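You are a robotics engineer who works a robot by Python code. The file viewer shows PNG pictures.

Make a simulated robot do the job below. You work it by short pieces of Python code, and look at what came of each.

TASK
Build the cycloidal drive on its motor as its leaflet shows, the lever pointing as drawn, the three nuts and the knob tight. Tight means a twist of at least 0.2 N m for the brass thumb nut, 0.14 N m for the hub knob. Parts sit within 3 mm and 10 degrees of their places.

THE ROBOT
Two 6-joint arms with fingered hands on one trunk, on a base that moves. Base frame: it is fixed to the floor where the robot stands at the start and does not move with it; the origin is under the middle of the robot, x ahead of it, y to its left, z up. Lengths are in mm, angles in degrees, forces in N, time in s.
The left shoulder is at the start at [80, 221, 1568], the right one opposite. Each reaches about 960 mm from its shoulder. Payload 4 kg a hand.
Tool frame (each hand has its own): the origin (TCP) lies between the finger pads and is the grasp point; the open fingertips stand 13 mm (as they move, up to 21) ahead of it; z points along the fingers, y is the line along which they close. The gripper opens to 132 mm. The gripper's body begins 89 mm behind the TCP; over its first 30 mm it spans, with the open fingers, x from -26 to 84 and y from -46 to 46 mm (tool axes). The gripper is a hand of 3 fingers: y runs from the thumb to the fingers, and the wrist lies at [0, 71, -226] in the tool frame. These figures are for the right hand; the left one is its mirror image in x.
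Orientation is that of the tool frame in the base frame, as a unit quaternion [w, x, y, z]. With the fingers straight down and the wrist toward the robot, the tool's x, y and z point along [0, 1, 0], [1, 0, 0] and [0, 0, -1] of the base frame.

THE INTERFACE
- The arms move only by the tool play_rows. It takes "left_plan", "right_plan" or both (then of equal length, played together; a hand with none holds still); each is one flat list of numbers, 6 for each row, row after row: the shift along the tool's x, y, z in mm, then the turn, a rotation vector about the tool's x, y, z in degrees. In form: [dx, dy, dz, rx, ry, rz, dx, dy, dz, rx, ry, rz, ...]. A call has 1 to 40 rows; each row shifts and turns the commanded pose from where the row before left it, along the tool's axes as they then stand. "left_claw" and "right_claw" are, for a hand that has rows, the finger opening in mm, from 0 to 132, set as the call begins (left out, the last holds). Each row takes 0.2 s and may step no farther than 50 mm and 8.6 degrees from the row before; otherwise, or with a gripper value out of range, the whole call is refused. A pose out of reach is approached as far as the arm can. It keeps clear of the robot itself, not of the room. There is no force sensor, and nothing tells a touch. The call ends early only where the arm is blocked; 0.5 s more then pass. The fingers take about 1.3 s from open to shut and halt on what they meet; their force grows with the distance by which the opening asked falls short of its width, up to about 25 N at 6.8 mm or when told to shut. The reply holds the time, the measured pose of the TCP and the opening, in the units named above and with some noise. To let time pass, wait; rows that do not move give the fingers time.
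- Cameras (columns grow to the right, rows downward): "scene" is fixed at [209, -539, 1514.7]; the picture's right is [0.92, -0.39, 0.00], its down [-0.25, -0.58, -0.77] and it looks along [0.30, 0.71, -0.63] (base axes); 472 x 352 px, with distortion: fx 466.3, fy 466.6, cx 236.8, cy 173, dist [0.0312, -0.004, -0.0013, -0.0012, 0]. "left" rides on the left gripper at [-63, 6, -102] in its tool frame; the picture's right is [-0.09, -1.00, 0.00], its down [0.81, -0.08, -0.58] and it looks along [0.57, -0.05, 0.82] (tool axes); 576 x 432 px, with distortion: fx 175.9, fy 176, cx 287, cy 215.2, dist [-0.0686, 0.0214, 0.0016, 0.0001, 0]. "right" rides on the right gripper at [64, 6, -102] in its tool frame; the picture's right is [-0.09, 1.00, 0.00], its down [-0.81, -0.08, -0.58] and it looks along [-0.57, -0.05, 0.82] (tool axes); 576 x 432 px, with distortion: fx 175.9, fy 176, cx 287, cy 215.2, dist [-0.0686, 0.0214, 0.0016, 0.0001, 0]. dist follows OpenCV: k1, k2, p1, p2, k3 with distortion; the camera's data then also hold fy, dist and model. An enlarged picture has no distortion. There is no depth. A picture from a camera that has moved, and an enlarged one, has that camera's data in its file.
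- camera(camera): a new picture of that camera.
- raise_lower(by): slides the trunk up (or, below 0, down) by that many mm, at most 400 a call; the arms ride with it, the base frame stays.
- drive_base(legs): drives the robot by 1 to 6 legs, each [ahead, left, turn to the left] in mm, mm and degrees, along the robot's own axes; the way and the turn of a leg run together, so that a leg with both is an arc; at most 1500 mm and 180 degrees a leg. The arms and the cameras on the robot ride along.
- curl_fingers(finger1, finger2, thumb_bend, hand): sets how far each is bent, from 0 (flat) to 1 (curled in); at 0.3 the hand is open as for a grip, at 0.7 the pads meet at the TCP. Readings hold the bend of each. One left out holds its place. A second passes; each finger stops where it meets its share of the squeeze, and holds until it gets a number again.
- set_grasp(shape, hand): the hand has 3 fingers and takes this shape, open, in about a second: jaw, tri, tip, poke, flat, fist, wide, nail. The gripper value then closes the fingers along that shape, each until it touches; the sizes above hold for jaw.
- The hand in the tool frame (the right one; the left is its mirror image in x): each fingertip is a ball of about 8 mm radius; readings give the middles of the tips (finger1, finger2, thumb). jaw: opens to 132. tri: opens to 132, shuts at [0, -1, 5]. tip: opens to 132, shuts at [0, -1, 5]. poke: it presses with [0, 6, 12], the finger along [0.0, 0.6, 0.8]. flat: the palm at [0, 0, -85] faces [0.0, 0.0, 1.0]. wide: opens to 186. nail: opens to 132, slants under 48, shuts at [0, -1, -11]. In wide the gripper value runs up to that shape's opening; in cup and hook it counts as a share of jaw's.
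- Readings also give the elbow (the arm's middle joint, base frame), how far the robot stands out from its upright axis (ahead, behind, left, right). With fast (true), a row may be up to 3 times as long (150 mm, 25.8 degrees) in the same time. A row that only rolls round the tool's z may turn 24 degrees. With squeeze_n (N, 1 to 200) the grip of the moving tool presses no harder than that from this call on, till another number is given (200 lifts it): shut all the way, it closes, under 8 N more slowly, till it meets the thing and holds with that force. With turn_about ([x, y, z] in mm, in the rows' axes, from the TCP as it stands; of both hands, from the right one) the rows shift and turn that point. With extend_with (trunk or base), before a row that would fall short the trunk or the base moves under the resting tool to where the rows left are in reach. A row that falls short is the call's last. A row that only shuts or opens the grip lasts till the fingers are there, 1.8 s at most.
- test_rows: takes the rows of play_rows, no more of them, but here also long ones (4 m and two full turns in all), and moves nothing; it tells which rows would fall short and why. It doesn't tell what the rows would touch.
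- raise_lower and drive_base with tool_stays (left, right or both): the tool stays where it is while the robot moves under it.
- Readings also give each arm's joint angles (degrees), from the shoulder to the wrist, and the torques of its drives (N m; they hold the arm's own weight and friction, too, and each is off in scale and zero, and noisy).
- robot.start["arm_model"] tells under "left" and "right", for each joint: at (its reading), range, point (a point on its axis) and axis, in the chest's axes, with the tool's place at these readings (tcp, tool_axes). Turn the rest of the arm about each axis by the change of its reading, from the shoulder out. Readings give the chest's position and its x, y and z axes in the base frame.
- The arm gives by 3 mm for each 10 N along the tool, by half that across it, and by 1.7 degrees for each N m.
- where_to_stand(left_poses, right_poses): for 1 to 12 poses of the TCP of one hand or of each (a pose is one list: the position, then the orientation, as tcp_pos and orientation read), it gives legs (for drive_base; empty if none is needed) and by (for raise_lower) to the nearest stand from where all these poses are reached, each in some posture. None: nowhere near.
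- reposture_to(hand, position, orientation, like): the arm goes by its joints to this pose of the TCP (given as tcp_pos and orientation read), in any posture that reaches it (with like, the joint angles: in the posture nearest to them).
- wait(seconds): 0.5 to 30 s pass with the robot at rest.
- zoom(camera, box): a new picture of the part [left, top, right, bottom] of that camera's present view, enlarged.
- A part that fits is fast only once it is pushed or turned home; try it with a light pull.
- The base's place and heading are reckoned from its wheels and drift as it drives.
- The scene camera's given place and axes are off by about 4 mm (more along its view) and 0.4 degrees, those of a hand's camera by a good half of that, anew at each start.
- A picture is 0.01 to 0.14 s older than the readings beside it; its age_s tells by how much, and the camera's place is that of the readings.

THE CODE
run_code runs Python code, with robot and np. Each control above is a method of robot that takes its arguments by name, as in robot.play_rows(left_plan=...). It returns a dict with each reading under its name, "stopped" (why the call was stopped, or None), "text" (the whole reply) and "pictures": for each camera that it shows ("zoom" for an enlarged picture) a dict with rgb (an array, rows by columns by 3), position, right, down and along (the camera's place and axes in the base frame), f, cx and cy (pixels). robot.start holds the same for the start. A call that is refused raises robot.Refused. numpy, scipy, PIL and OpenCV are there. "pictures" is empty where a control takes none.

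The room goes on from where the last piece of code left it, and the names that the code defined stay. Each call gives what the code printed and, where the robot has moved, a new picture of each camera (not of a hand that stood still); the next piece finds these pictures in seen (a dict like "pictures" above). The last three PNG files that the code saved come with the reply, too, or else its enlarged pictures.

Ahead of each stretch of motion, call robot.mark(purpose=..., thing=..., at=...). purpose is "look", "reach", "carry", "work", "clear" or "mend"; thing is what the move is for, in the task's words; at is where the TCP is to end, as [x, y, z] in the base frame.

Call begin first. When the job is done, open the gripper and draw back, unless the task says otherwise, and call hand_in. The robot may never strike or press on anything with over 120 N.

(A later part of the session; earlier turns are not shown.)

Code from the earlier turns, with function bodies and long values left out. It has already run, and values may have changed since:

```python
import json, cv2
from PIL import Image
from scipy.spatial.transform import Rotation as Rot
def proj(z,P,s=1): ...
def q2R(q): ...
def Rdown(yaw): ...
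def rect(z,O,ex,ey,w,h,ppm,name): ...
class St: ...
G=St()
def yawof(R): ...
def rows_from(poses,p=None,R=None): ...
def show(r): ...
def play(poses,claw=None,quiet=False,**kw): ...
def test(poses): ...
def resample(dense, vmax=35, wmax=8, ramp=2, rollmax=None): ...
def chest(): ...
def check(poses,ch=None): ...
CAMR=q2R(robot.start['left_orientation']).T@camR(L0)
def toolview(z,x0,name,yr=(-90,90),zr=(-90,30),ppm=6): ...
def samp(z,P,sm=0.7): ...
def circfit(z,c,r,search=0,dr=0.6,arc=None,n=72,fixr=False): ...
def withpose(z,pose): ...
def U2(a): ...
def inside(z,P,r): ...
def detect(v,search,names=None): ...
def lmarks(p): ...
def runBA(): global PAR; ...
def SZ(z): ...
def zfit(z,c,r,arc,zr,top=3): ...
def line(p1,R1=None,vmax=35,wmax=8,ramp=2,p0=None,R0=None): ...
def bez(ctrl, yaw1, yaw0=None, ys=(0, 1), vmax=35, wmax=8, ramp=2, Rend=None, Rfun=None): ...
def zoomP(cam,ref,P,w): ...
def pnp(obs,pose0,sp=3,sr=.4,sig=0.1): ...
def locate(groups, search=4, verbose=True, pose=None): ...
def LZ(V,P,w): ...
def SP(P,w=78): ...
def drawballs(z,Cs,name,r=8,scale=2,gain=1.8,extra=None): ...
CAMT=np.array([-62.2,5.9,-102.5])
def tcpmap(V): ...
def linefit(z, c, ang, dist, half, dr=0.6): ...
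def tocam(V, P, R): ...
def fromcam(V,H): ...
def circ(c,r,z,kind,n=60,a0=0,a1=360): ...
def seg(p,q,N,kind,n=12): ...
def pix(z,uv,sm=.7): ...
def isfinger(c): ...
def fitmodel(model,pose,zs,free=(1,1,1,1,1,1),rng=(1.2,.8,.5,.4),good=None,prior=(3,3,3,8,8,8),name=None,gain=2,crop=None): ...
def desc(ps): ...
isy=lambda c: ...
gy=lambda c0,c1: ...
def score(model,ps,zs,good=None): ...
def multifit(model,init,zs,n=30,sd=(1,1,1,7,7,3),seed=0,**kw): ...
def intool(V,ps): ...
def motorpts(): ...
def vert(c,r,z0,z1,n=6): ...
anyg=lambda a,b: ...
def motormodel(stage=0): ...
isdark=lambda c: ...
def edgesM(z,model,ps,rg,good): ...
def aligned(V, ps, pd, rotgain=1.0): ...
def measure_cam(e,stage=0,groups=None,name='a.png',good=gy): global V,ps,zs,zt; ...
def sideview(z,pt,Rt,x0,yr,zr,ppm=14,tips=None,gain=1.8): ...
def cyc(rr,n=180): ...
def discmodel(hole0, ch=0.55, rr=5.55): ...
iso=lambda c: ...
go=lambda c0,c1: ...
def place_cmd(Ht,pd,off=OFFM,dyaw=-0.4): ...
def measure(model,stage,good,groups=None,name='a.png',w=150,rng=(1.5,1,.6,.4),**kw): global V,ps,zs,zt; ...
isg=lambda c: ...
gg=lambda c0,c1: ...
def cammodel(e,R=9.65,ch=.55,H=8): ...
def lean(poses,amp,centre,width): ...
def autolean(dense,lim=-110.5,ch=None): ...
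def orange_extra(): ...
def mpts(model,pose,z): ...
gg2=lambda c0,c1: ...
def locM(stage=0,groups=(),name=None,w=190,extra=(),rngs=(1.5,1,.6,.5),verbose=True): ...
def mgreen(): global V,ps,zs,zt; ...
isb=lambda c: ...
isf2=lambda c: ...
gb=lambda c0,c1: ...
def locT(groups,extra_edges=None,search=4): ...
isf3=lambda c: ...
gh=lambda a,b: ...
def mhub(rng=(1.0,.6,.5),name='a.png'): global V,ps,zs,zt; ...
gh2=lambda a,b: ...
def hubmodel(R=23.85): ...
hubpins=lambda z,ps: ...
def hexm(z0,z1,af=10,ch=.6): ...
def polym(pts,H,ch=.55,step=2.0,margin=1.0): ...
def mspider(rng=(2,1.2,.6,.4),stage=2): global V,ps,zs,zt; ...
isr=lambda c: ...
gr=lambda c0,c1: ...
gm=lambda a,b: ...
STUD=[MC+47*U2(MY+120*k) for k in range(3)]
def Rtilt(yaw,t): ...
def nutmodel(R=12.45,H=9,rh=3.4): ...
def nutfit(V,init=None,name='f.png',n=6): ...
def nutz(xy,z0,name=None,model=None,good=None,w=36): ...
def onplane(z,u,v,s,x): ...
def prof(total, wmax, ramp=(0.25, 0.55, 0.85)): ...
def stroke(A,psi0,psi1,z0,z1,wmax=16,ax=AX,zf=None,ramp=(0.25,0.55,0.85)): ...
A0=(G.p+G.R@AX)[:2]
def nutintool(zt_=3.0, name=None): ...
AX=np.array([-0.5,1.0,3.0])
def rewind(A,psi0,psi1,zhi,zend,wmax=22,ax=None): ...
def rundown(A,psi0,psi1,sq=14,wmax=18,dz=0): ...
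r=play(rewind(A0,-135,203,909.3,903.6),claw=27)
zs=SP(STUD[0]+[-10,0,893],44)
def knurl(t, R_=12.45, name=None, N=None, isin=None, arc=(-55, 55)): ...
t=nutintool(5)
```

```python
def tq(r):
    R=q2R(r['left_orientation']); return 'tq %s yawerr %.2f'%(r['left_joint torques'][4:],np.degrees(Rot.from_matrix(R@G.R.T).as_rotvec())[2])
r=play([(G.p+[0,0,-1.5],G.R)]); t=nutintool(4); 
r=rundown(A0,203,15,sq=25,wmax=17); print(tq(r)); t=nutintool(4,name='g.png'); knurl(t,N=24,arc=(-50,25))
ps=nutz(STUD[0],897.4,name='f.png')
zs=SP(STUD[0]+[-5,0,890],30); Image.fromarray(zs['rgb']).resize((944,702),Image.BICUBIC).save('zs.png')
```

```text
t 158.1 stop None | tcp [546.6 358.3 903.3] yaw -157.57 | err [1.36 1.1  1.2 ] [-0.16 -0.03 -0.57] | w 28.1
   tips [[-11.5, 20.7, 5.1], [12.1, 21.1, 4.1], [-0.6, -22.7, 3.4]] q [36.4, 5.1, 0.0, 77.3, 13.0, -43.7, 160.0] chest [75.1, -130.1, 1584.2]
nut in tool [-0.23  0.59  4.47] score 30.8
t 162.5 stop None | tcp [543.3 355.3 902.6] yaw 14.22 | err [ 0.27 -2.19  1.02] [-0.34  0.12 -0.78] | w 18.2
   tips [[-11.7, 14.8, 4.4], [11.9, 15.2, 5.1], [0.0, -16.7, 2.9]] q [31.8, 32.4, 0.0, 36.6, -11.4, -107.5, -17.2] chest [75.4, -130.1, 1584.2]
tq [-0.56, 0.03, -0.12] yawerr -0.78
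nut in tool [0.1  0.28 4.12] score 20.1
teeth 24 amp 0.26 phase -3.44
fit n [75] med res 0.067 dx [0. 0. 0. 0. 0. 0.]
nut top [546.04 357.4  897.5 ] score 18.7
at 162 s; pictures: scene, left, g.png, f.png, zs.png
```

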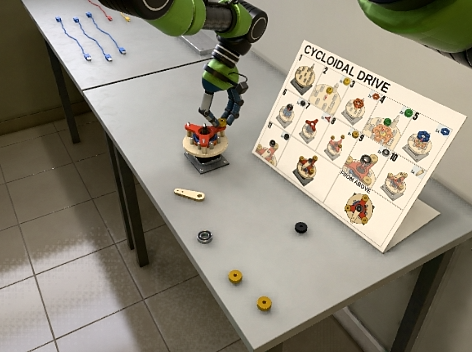

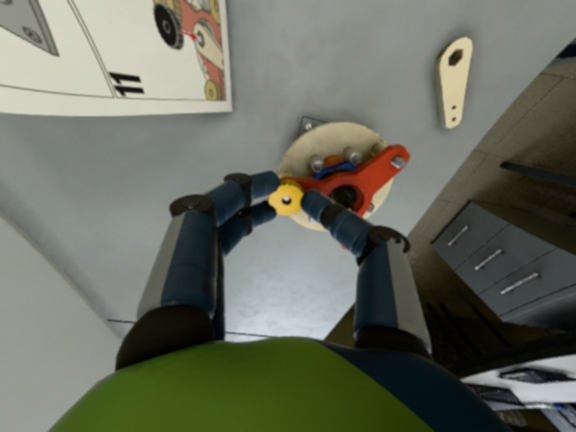

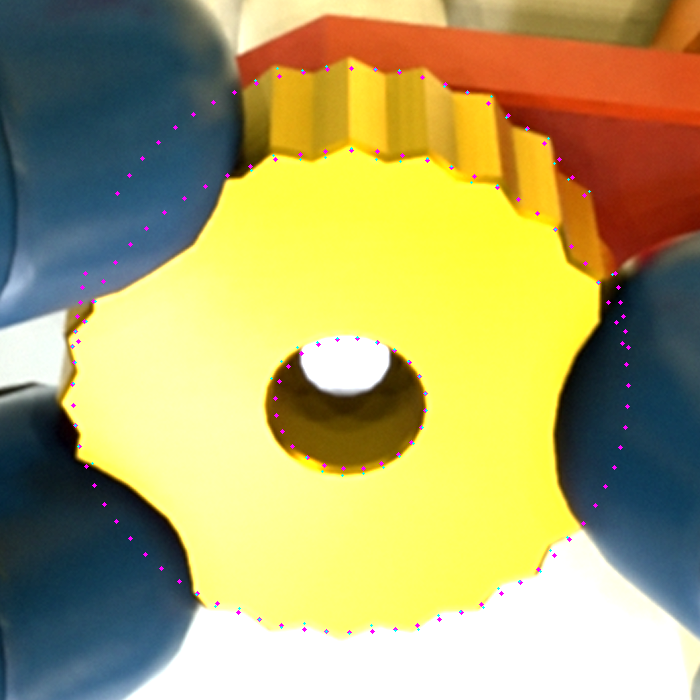

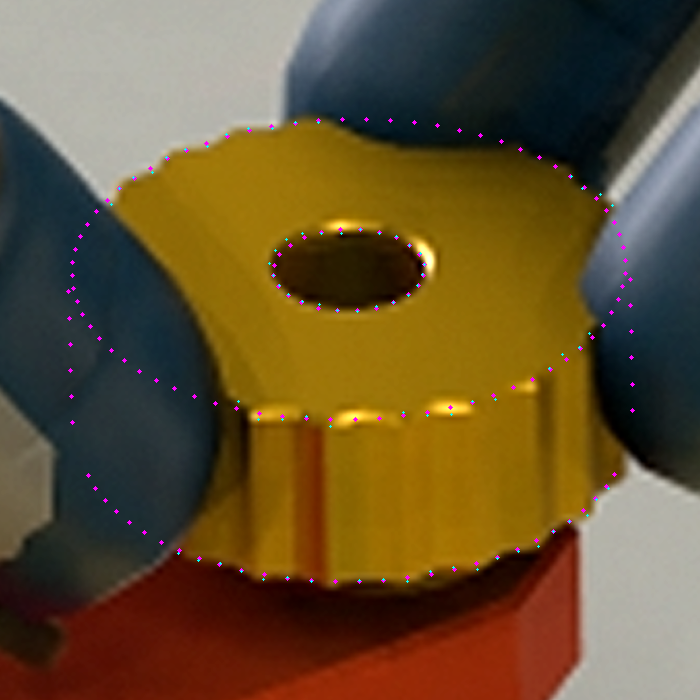

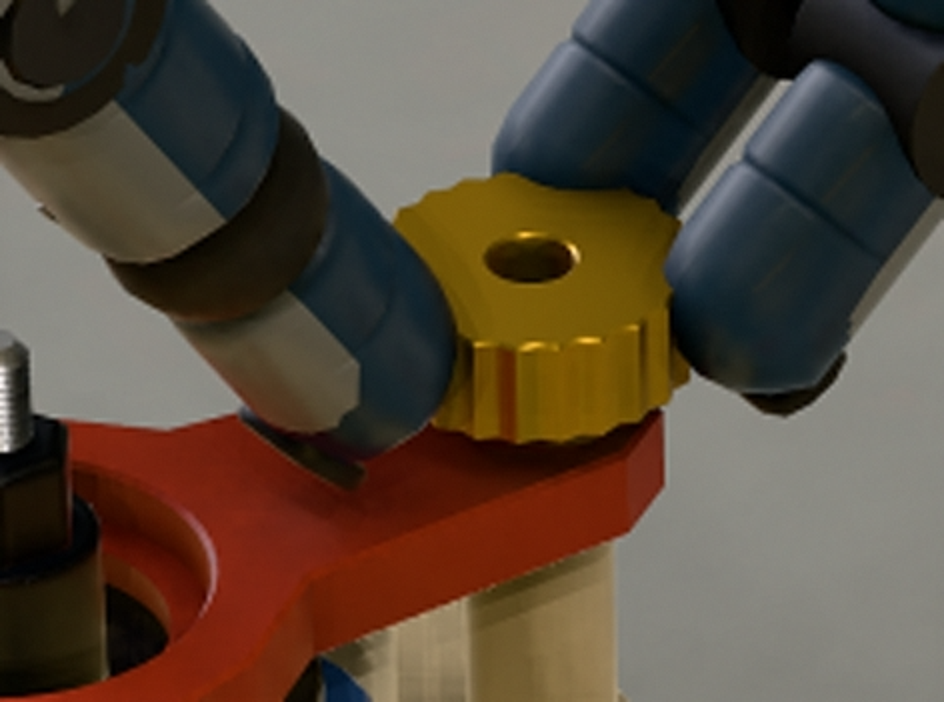

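```python
def turnby(A,psi0,psi1,wmax=10,feed=1.0):
    r=play(stroke(A,psi0,psi1,G.p[2],G.p[2]+feed*(psi1-psi0)/360,wmax=wmax,ax=AX,ramp=(.4,.8)),quiet=True)
    print('t',r['t'],'psi',psi1,r['stopped'],'w',r['left_width'],tq(r),r['left_fingertips']); t=nutintool(4); ph=knurl(t,N=24,arc=(-50,25)); return r,t,ph
r,t,ph=turnby(A0,15,-52.5)
ps=nutz(STUD[0],897.3,name='f.png')
```

```text
t 164.9 psi -52.5 None w 18.0 tq [-0.69, 0.93, -0.04] yawerr -0.67 [[-11.7, 14.8, 4.4], [11.9, 15.2, 5.1], [0.0, -16.7, 2.9]]
nut in tool [-0.71  0.72  2.94] score 18.3
teeth 24 amp 0.27 phase -5.01
fit n [78] med res 0.098 dx [0. 0. 0. 0. 0. 0.]
nut top [546.04 357.4  897.32] score 20.8
at 165 s; pictures: scene, left, f.png
```

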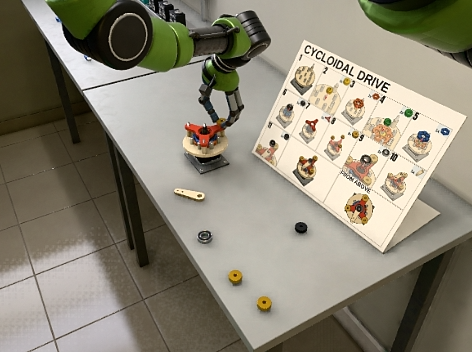

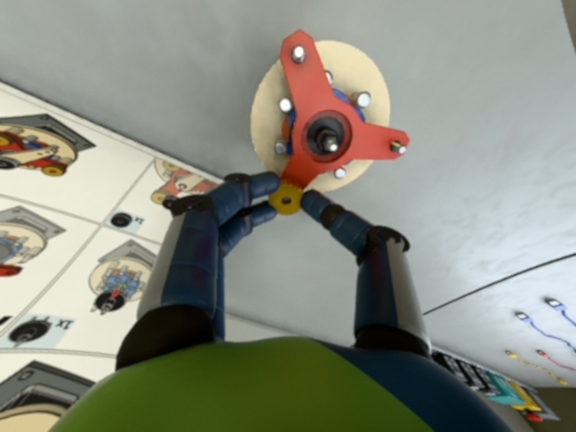

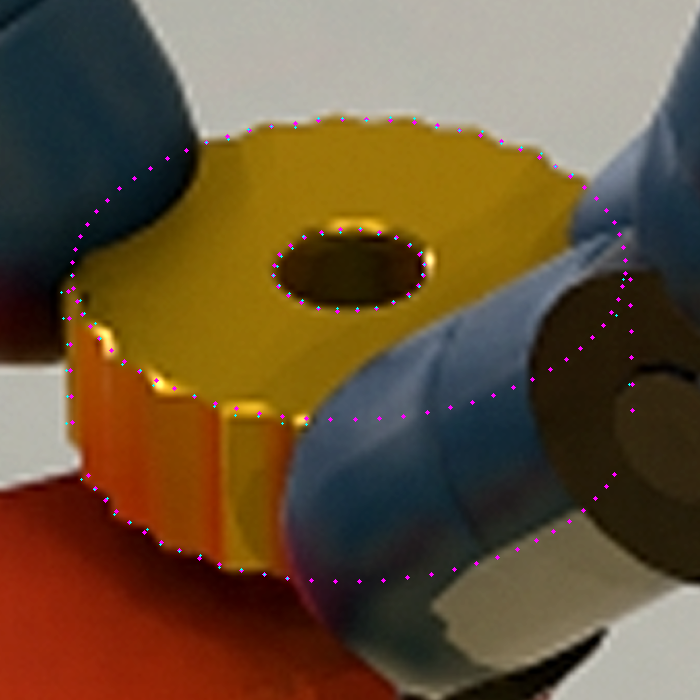

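```python
r,t,ph=turnby(A0,-52.5,-90,feed=-2)
zs=SP(STUD[0]+[-5,0,890],30); Image.fromarray(zs['rgb']).resize((944,702),Image.BICUBIC).save('zs.png')
```

```text
t 166.5 psi -90 None w 18.3 tq [-0.13, 1.58, 0.03] yawerr -0.57 [[-12.1, 14.1, 3.5], [11.9, 15.2, 5.1], [0.0, -16.7, 2.9]]
nut in tool [-0.05  0.84  3.75] score 20.7
teeth 24 amp 0.26 phase -6.24
at 167 s; pictures: scene, left, zs.png
```

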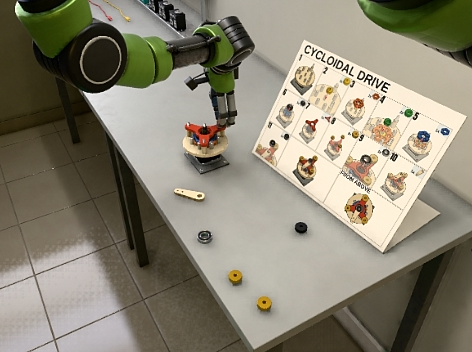

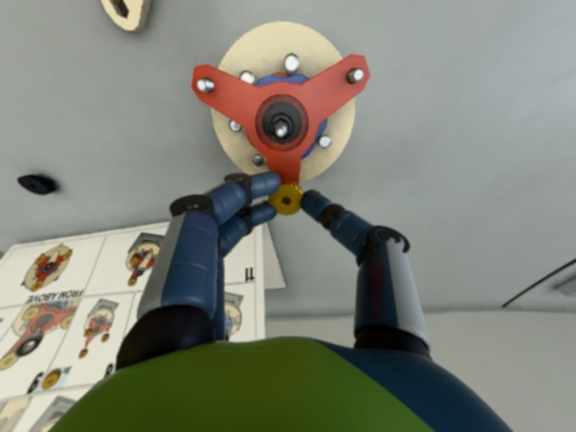

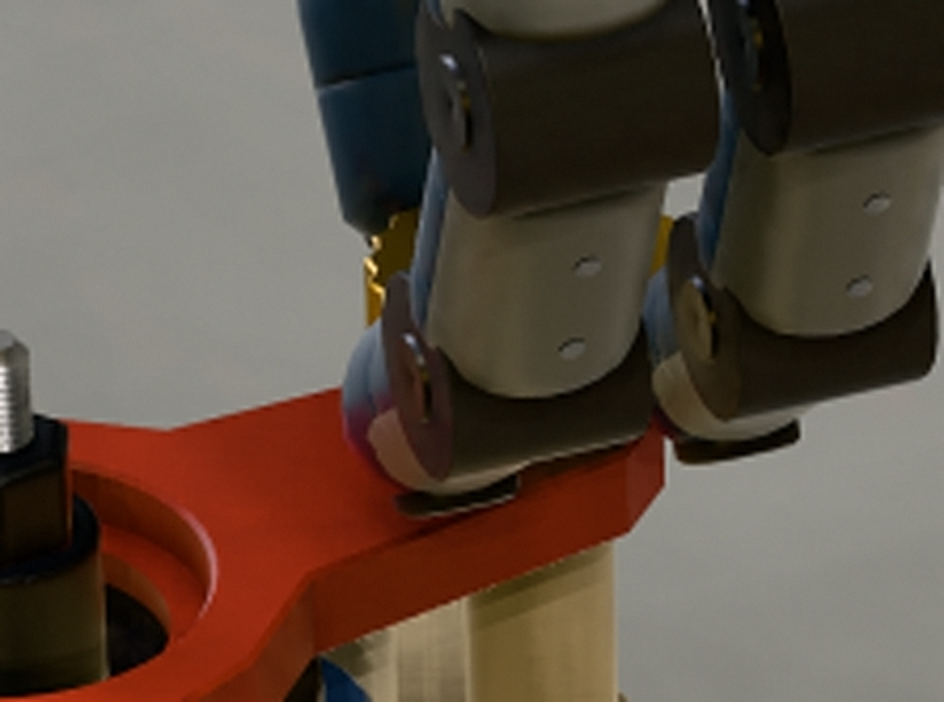

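```python
r,t,ph=turnby(A0,-90,-131,feed=0)
zs=SP(STUD[0]+[-5,0,890],30); Image.fromarray(zs['rgb']).resize((944,702),Image.BICUBIC).save('zs.png')
print(r['left_joint angles'])
```

```text
t 168.1 psi -131 None w 18.3 tq [0.23, 1.8, -0.11] yawerr -0.22 [[-12.1, 14.1, 3.5], [11.9, 15.2, 5.1], [0.0, -16.7, 2.9]]
nut in tool [0.42 0.91 4.69] score 20.9
teeth 24 amp 0.26 phase -6.02
[32.0, 5.4, 0.0, 76.8, -15.2, -44.4, -155.9]
at 168 s; pictures: scene, left, zs.png
```

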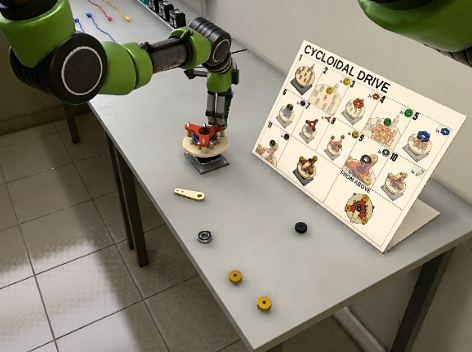

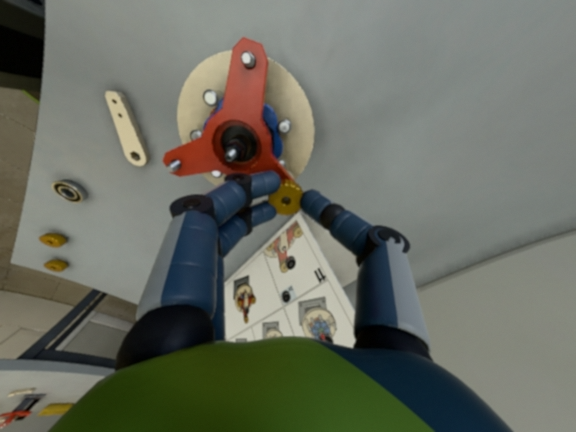

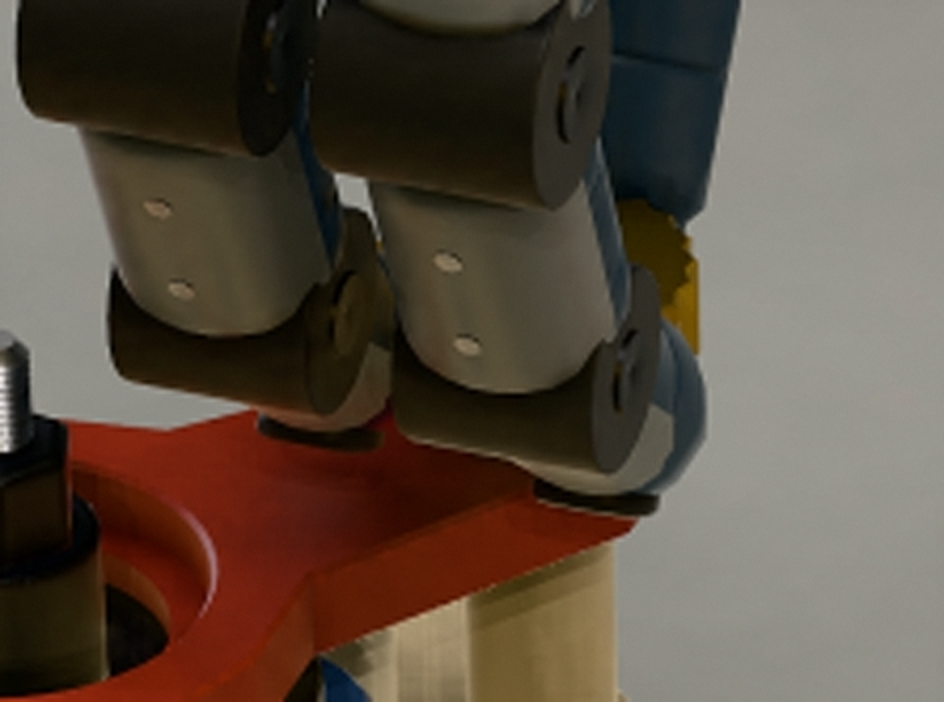

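```python
show(r)
z0=G.p[2]
r=play(rewind(A0,-131,188,z0+6.5,z0+0.3),claw=27)
ps=nutz(STUD[0],897.1,name='f.png'); t=nutintool(4); knurl(t,N=24)
zs=SP(STUD[0]+[-10,0,890],36); Image.fromarray(zs['rgb']).resize((944,702),Image.BICUBIC).save('zs.png')
print(tq(r))
```

```text
t 168.1 stop None | tcp [545.5 358.2 902.7] yaw -131.22 | err [0.34 0.5  1.1 ] [-0.13  0.29 -0.22] | w 18.3
   tips [[-12.1, 14.1, 3.5], [11.9, 15.2, 5.1], [0.0, -16.7, 2.9]] q [32.0, 5.4, 0.0, 76.8, -15.2, -44.4, -155.9] chest [75.4, -129.8, 1583.2]
t 173.4 stop None | tcp [546.1 355.8 901.6] yaw -172.13 | err [ 0.92 -1.11 -0.3 ] [-0.32 -0.02 -0.13] | w 26.7
   tips [[-12.5, 20.5, 4.6], [11.9, 21.8, 4.4], [0.2, -22.2, 4.6]] q [38.7, 6.4, 0.0, 75.4, 26.2, -49.0, 137.7] chest [75.8, -129.9, 1584.3]
fit n [106] med res 0.113 dx [-0.05  0.    0.    0.    0.    0.  ]
nut top [546.19 357.4  897.09] score 29.4
nut in tool [0.07 1.06 4.54] score 29.0
teeth 24 amp 0.28 phase -1.53
tq [0.39, 0.58, -0.28] yawerr -0.13
at 173 s; pictures: scene, left, f.png, zs.png
```

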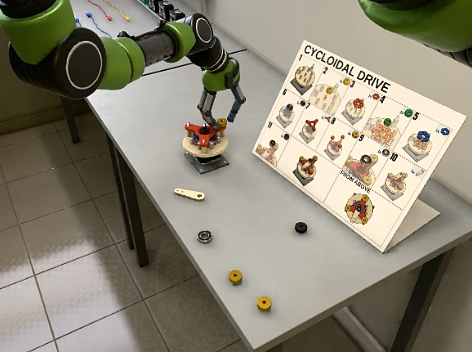

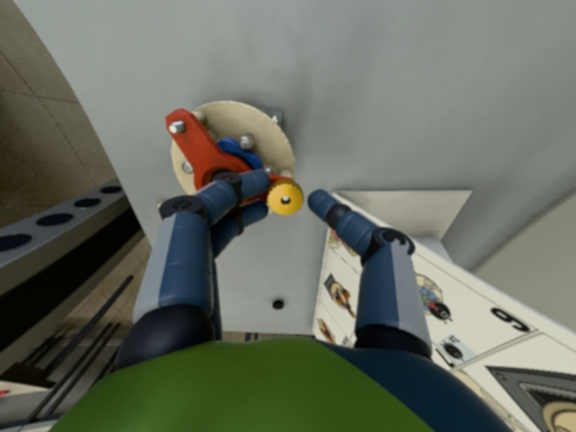

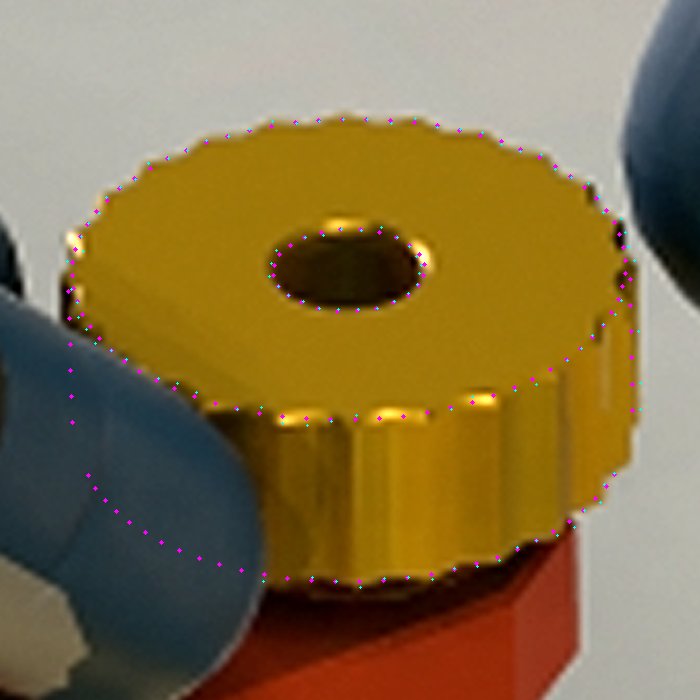

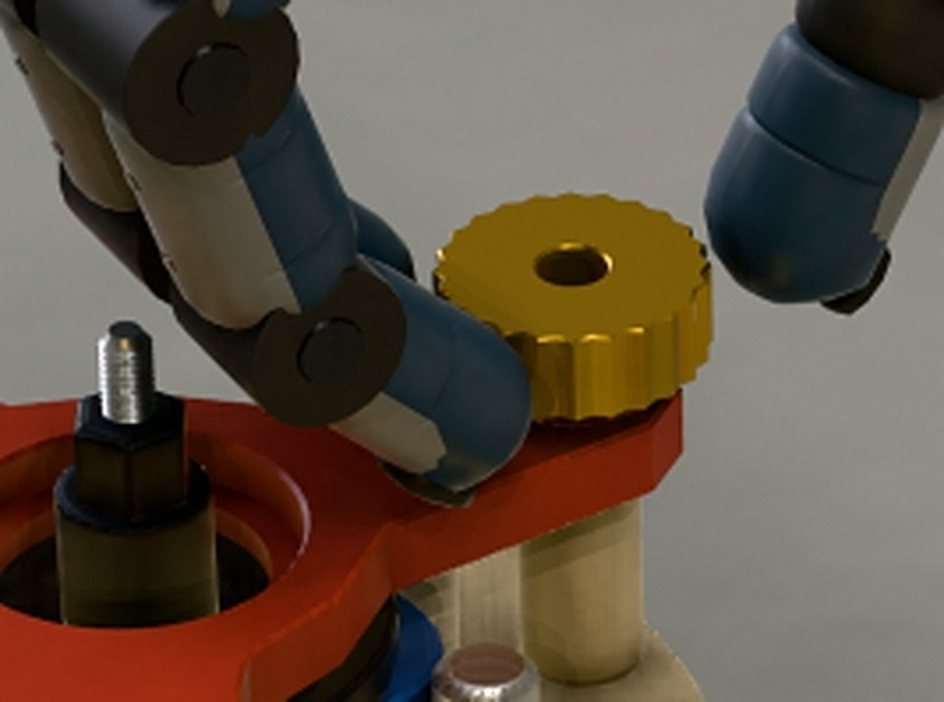

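```python
S=[(G.p.copy(),G.R.copy())]*2+stroke(A0,188,135.5,G.p[2],G.p[2]-0.1,wmax=10,ax=AX,ramp=(.4,.8))
r=play(S,claw=0,squeeze_n=25); print(tq(r)); t=nutintool(4); knurl(t,N=24,arc=(-50,25))
ps=nutz(STUD[0],897.0,name='f.png')
```

```text
t 176.0 stop None | tcp [545.5 353.9 902.1] yaw 135.18 | err [ 1.01 -2.31  0.3 ] [-0.21 -0.09 -0.32] | w 18.9
   tips [[-11.8, 16.2, 4.3], [11.4, 15.8, 4.4], [-0.2, -15.6, 2.8]] q [42.9, 15.2, 0.0, 63.7, 41.1, -80.0, 84.4] chest [77.2, -130.3, 1583.6]
tq [-0.48, -0.04, -0.28] yawerr -0.32
nut in tool [-0.25  1.2   4.51] score 21.6
teeth 24 amp 0.30 phase -6.49
fit n [86] med res 0.100 dx [-0.01  0.    0.02  0.    0.    0.  ]
nut top [546.16 357.4  896.93] score 21.0
at 176 s; pictures: scene, left, f.png
```

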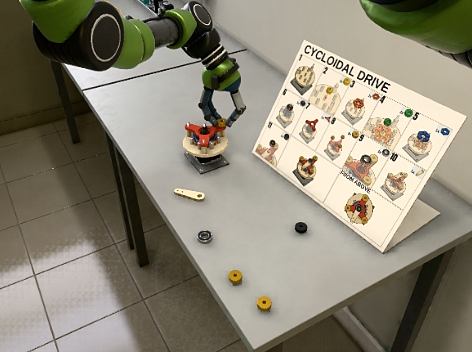

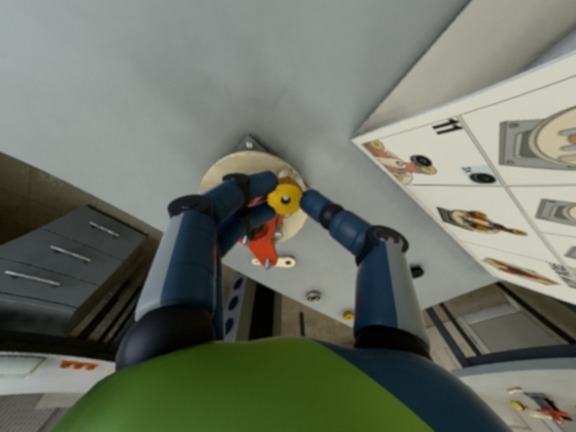

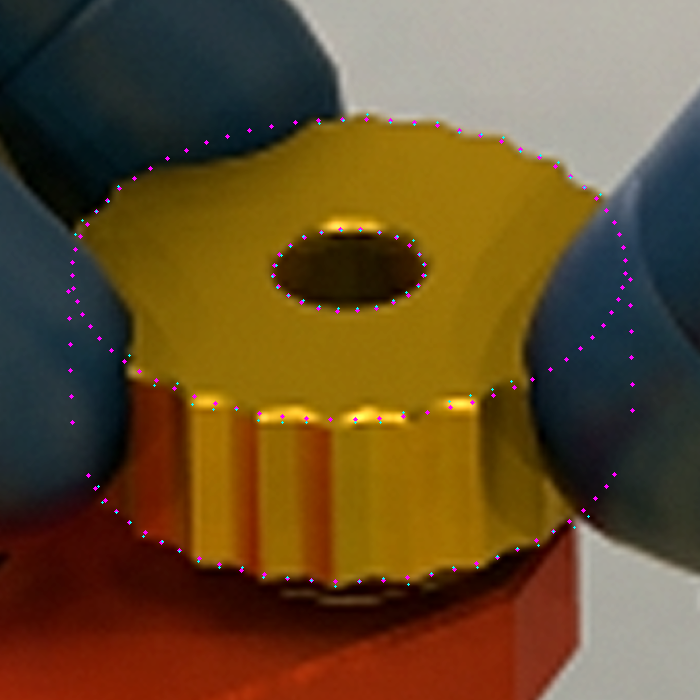

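```python
r,t,ph=turnby(A0,135.5,83,feed=0.5)
ps=nutz(STUD[0],896.8,name='f.png')
```

```text
t 177.8 psi 83 None w 18.5 tq [-0.09, 0.6, -0.35] yawerr -0.57 [[-11.8, 16.2, 4.3], [11.4, 15.8, 4.4], [-0.2, -15.6, 2.8]]
nut in tool [-0.68  1.27  3.75] score 21.7
teeth 24 amp 0.30 phase -6.57
fit n [43] med res 0.136 dx [-0.02  0.   -0.01  0.    0.    0.  ]
nut top [545.75 357.4  893.09] score 12.7
at 178 s; pictures: scene, left, f.png
```

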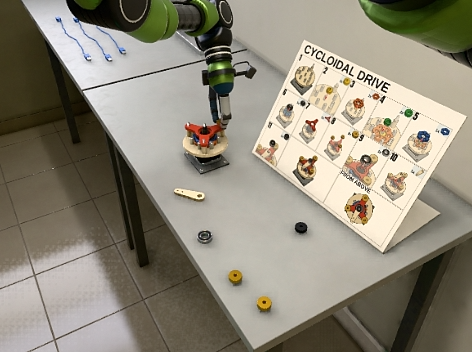

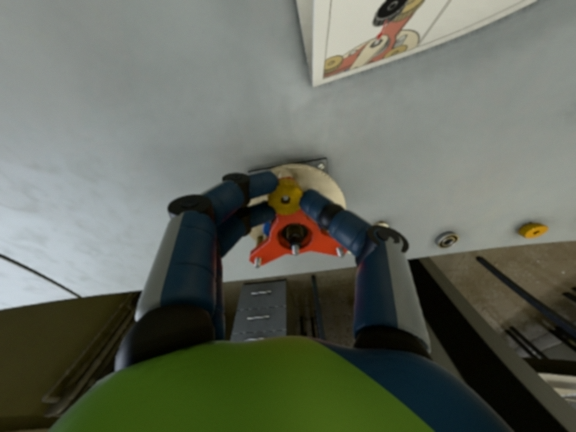

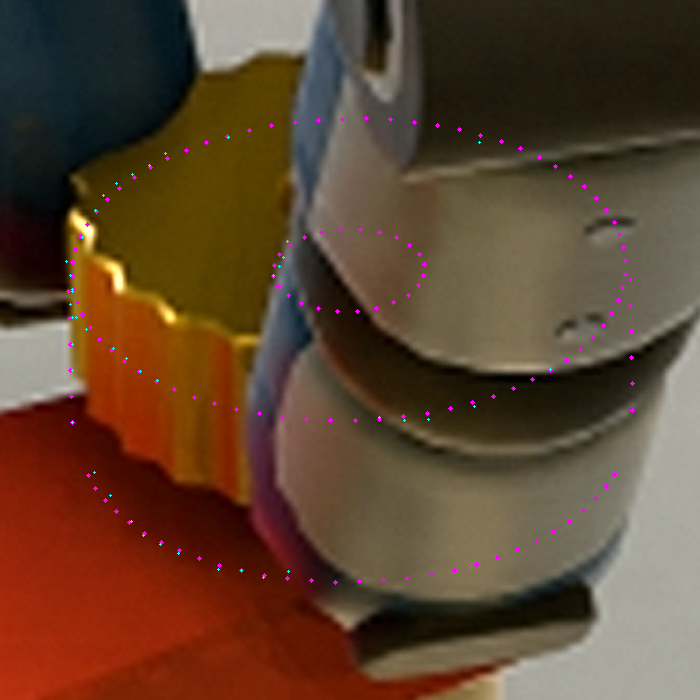

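```python
r,t,ph=turnby(A0,83,15.5,feed=0)
ps=nutz(STUD[0],896.7,name='f.png')
```

```text
t 180.1 psi 15.5 None w 19.0 tq [-0.11, 0.42, -0.32] yawerr 0.19 [[-11.8, 16.2, 4.3], [11.8, 14.9, 4.0], [-0.2, -15.6, 2.8]]
nut in tool [-1.21  0.79  4.1 ] score 20.9
teeth 24 amp 0.27 phase 0.70
fit n [73] med res 0.095 dx [-0.    0.    0.01  0.    0.    0.  ]
nut top [546.18 357.4  896.68] score 19.7
at 180 s; pictures: scene, left, f.png
```

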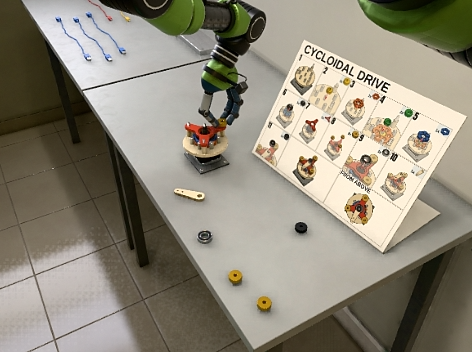

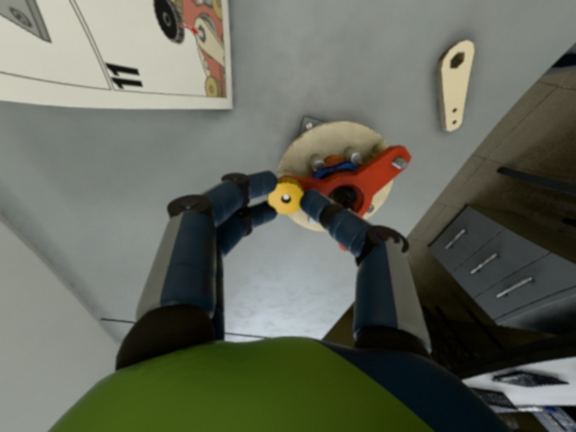

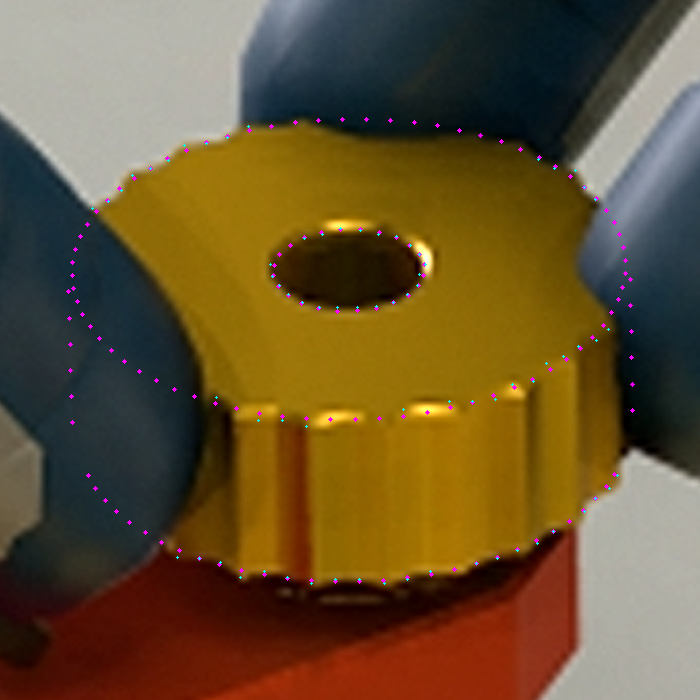

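```python
zsA=SP(STUD[0]+[0,0,892],36)
r=play([(np.r_[A0-(Rdown(a)@AX)[:2],G.p[2]],Rdown(a)) for a in (12,8,5.5)],quiet=True)
print(r['t'],r['left_width'],tq(r),r['left_fingertips'],r['left_joint angles']); t=nutintool(4); knurl(t,N=24,arc=(-50,25))
zsB=SP(STUD[0]+[0,0,892],36)
Image.fromarray(np.hstack([cv2.resize(z['rgb'][60:290,110:360],None,fx=3,fy=3,interpolation=cv2.INTER_CUBIC) for z in (zsA,zsB)])).save('zs.png')
```

```text
181.1 19.0 tq [-0.03, 0.29, -0.43] yawerr 0.25 [[-11.8, 16.2, 4.3], [11.8, 14.9, 4.0], [-0.6, -17.4, 3.3]] [31.0, 31.6, 0.0, 37.8, -16.2, -106.2, -24.7]
nut in tool [-1.15  0.71  4.2 ] score 21.5
teeth 24 amp 0.27 phase -2.62
at 181 s; pictures: scene, left, zs.png
```

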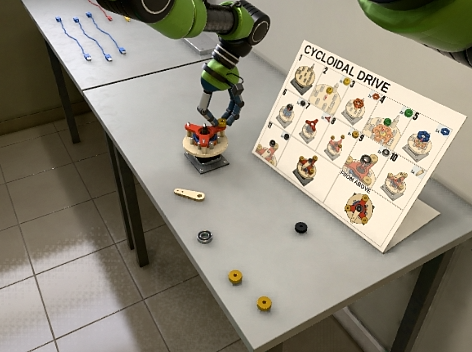

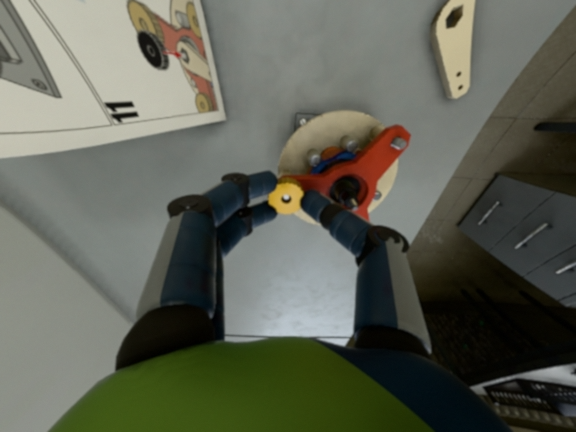

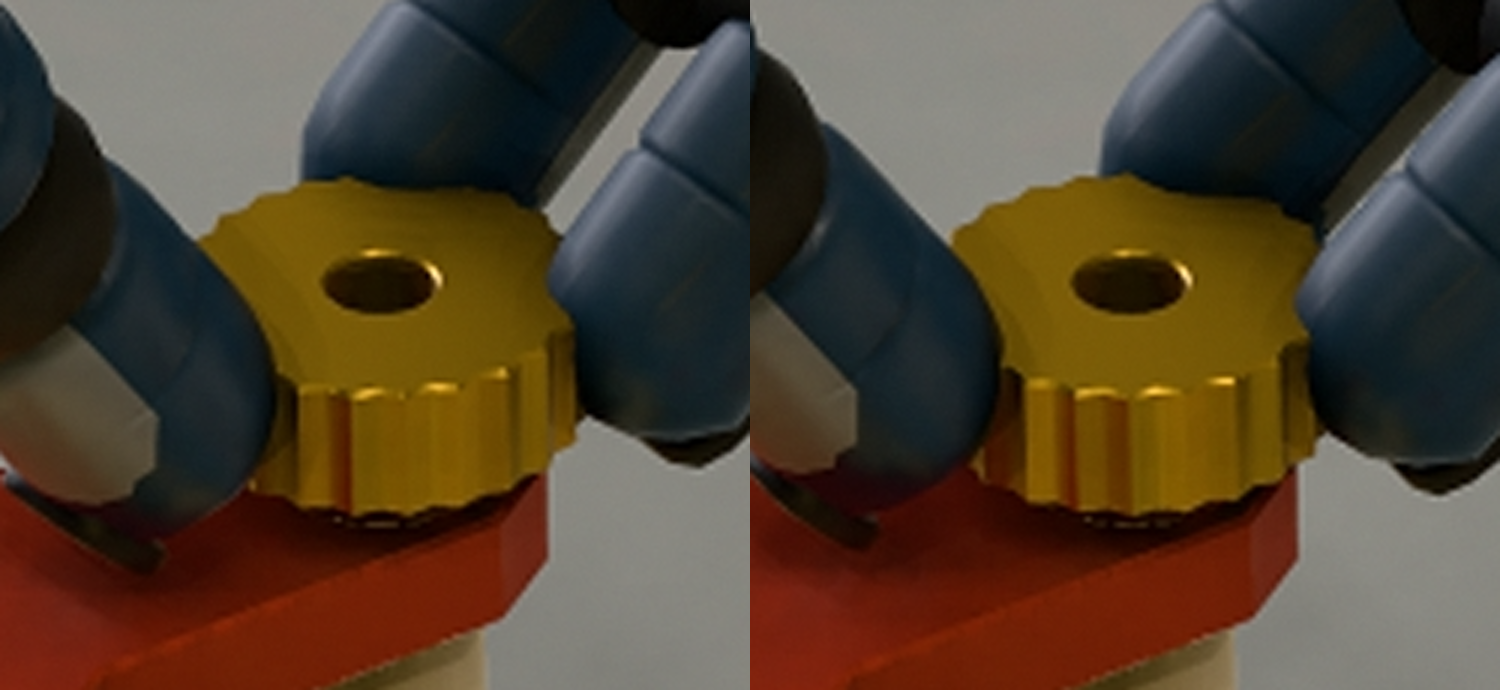

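```python
def nudge(A,psis,ph0=None):
    r=play([(np.r_[np.array(A[:2])-(Rdown(a)@AX)[:2],G.p[2]],Rdown(a)) for a in psis],quiet=True)
    print(r['t'],r['left_width'],tq(r),r['left_fingertips'],r['left_joint angles']); t=nutintool(4); return knurl(t,N=24,arc=(-50,25))
zsA=zsB
ph=nudge(A0,(2,-3,-6.5))
zsB=SP(STUD[0]+[0,0,892],36)
Image.fromarray(np.hstack([cv2.resize(z['rgb'][60:290,110:360],None,fx=3,fy=3,interpolation=cv2.INTER_CUBIC) for z in (zsA,zsB)])).save('zs.png')
```

```text
182.0 18.7 tq [-0.6, 0.34, -0.3] yawerr 0.18 [[-11.9, 16.9, 5.4], [12.0, 14.7, 3.8], [0.0, -16.0, 2.8]] [29.7, 29.0, 0.0, 42.5, -22.6, -104.4, -35.1]
nut in tool [-1.86  0.96  4.  ] score 21.5
teeth 24 amp 0.27 phase -5.03
at 182 s; pictures: scene, left, zs.png
```

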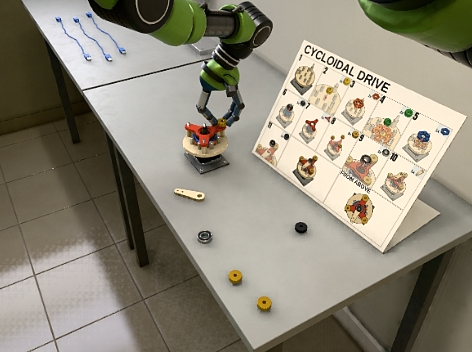

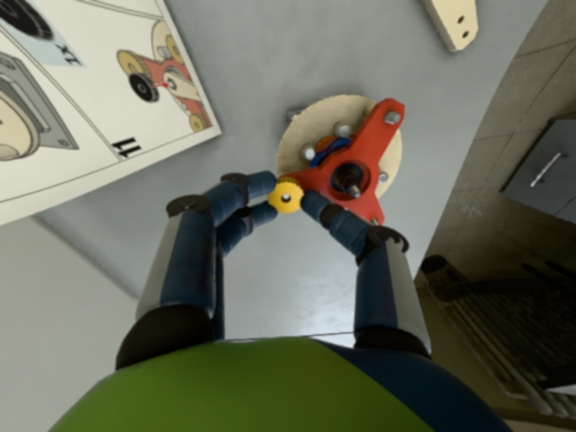

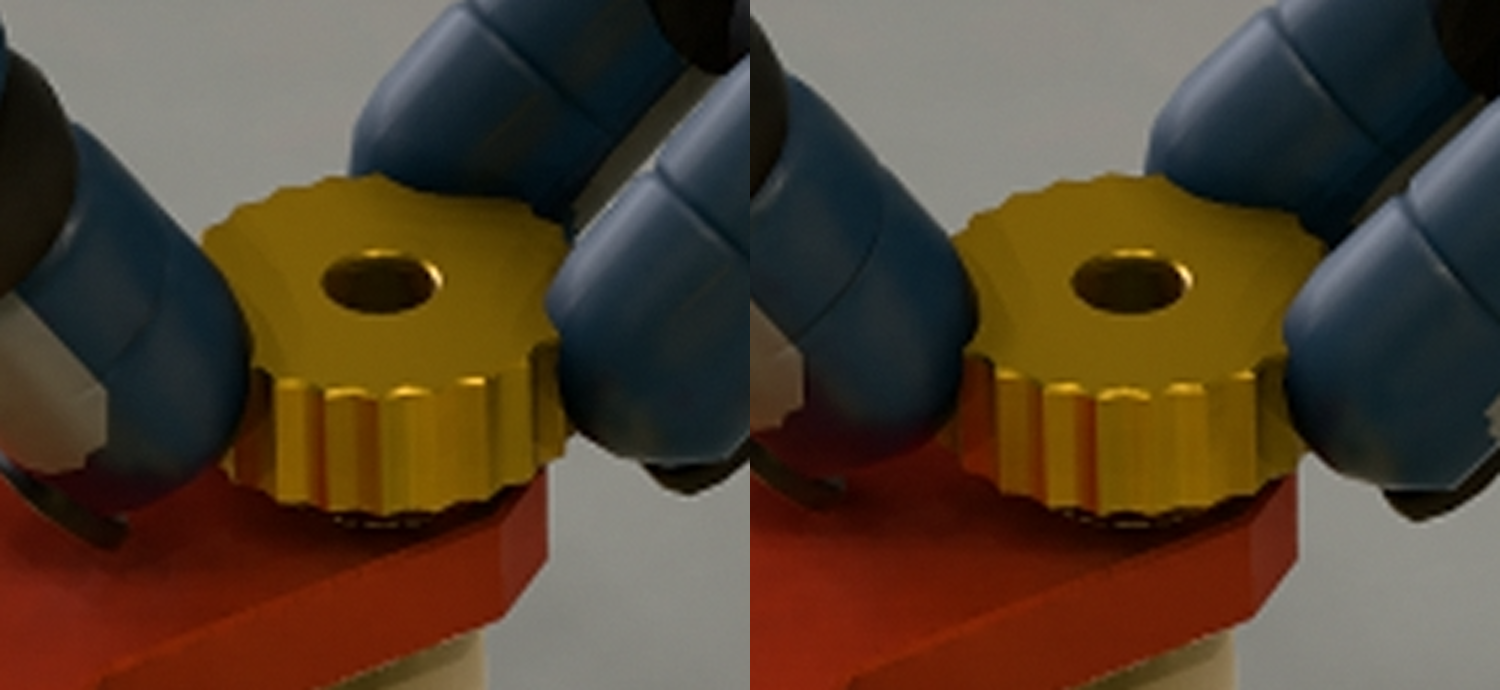

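```python
zsA=zsB
ph=nudge(A0,(-10,-16,-22,-26,-28.5))
zsB=SP(STUD[0]+[0,0,892],36)
Image.fromarray(np.hstack([cv2.resize(z['rgb'][60:290,110:360],None,fx=3,fy=3,interpolation=cv2.INTER_CUBIC) for z in (zsA,zsB)])).save('zs.png')
ps=nutz(STUD[0],896.6)
```

```text
183.4 18.7 tq [0.3, -0.77, -0.65] yawerr 0.19 [[-11.9, 16.9, 5.4], [12.4, 11.5, 3.6], [0.0, -16.0, 2.8]] [27.6, 24.2, 0.0, 50.5, -32.3, -98.1, -53.6]
nut in tool [-3.58  1.    4.39] score 20.4
teeth 24 amp 0.19 phase 4.54
fit n [83] med res 0.105 dx [ 0.05  0.   -0.01  0.    0.    0.  ]
nut top [546.07 357.4  896.66] score 21.8
at 183 s; pictures: scene, left, zs.png
```

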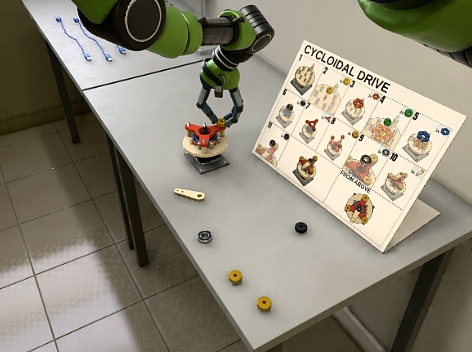

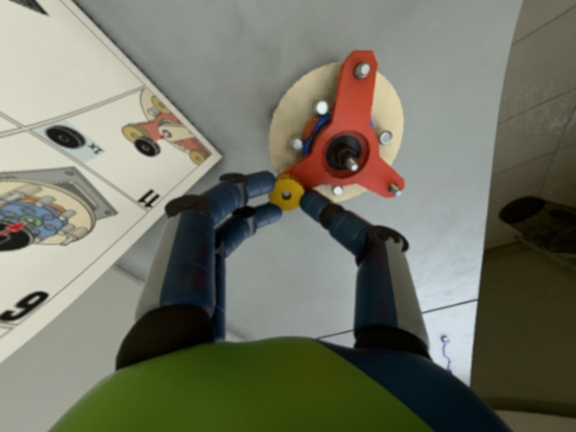

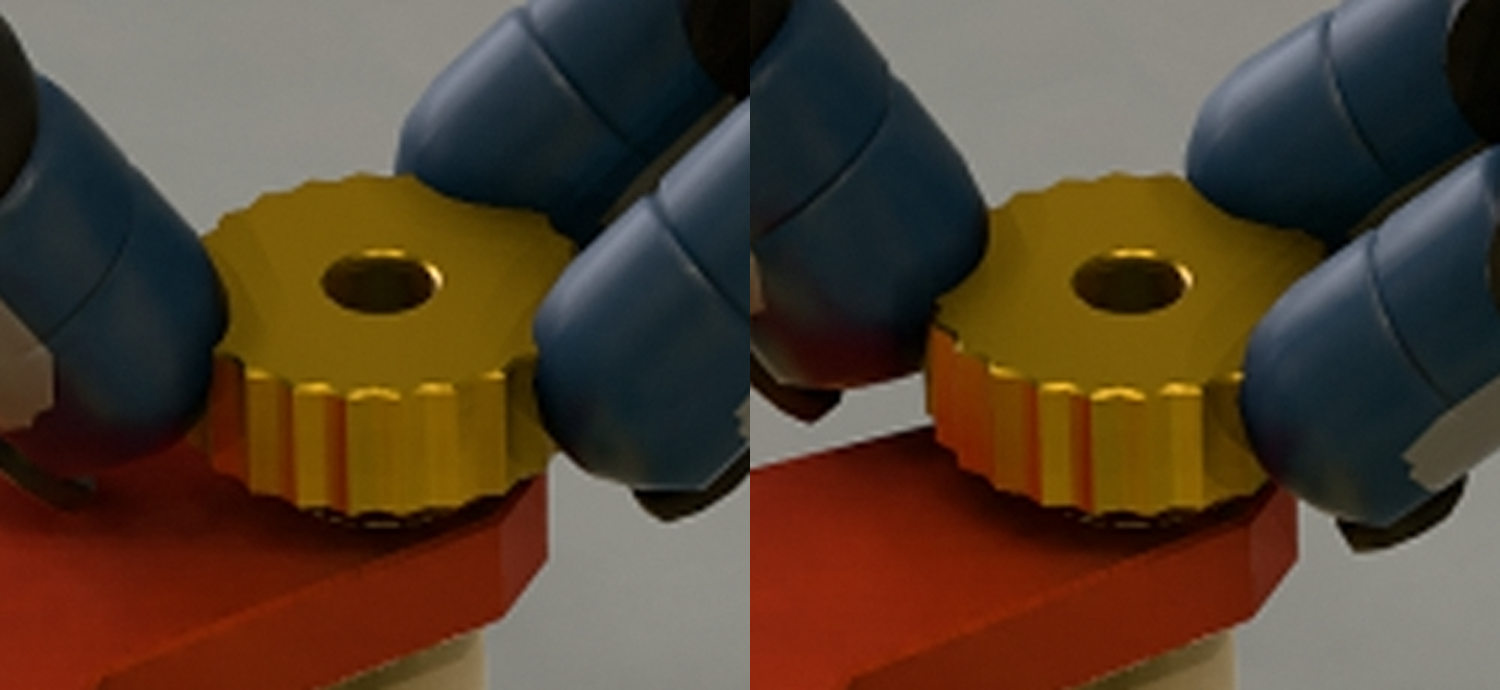

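```python
rA=G.last; imA=robot.camera(camera='left')['pictures']['left']; zsA=zsB
r=play([(G.p.copy(),G.R.copy())]*2,claw=27)
rB=r; imB=robot.camera(camera='left')['pictures']['left']
for q in (rA,rB): print(q['left_tcp_pos'],q['left_orientation'],np.degrees(Rot.from_matrix(q2R(q['left_orientation'])@G.R.T).as_rotvec()),q['left_joint angles'],q['left_joint torques'])
t=nutintool(4); knurl(t,N=24)
zsB=SP(STUD[0]+[0,0,892],36)
Image.fromarray(np.hstack([cv2.resize(z['rgb'][60:290,110:360],None,fx=3,fy=3,interpolation=cv2.INTER_CUBIC) for z in (zsA,zsB)])).save('zs.png')
print(robot.start['arm_model']['left'])
```

```text
t 184.5 stop None | tcp [544.5 357.8 903.5] yaw -28.82 | err [ 1.02 -0.39  1.77] [-0.3  -0.18 -0.32] | w 25.4
   tips [[-12.4, 20.1, 4.8], [11.7, 15.4, 3.9], [0.4, -20.5, 4.1]] q [27.4, 24.2, 0.0, 50.6, -32.4, -98.0, -54.0] chest [75.4, -130.3, 1584.0]
[544.4, 359.7, 901.1] [0.002, 0.859, 0.513, 0.001] [-0.14 -0.22  0.19] [27.6, 24.2, 0.0, 50.5, -32.3, -98.1, -53.6] [-0.9, 11.0, 0.32, 6.22, 0.3, -0.77, -0.65]
[544.5, 357.8, 903.5] [0.003, 0.861, 0.509, 0.0] [-0.3  -0.18 -0.32] [27.4, 24.2, 0.0, 50.6, -32.4, -98.0, -54.0] [0.74, 10.8, 0.36, 6.15, -0.31, -0.33, -0.34]
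nut in tool [-2.31 -0.25  4.91] score 28.6
teeth 24 amp 0.24 phase 2.81
{'at': [17.83, 35.89, 0.0, 58.83, -12.7, -104.3, -16.59], 'range': [[-107.0, 107.0], [-66.0, 124.0], [0.0, 0.0], [2.0, 147.0], [-164.0, 164.0], [-115.0, 115.0], [-172.0, 172.0]], 'point': [[73.6, 219.6, 104.2], [74.0, 219.7, 0.6], [137.1, 240.0, -90.3], [313.6, 296.6, -280.0], [420.5, 331.0, -308.4], [641.1, 402.0, -288.4], [625.6, 412.6, -355.8]], 'axis': [[-0.0038, -0.0007, 1.0], [0.3062, -0.952, 0.0005], [0.0, 0.0, 0.0], [0.3062, -0.952, 0.0005], [-0.9484, -0.3051, -0.086], [0.3167, -0.923, -0.2185], [0.2219, -0.1518, 0.9632]], 'slides': [False, False, False, False, False, False, False], 'tcp': [681.2, 441.9, -518.0], 'tool_axes': [[-0.0403, 0.9855, 0.1646], [0.889, -0.0399, 0.4563], [0.4562, 0.1647, -0.8745]]}
at 185 s; pictures: scene, left, zs.png
```

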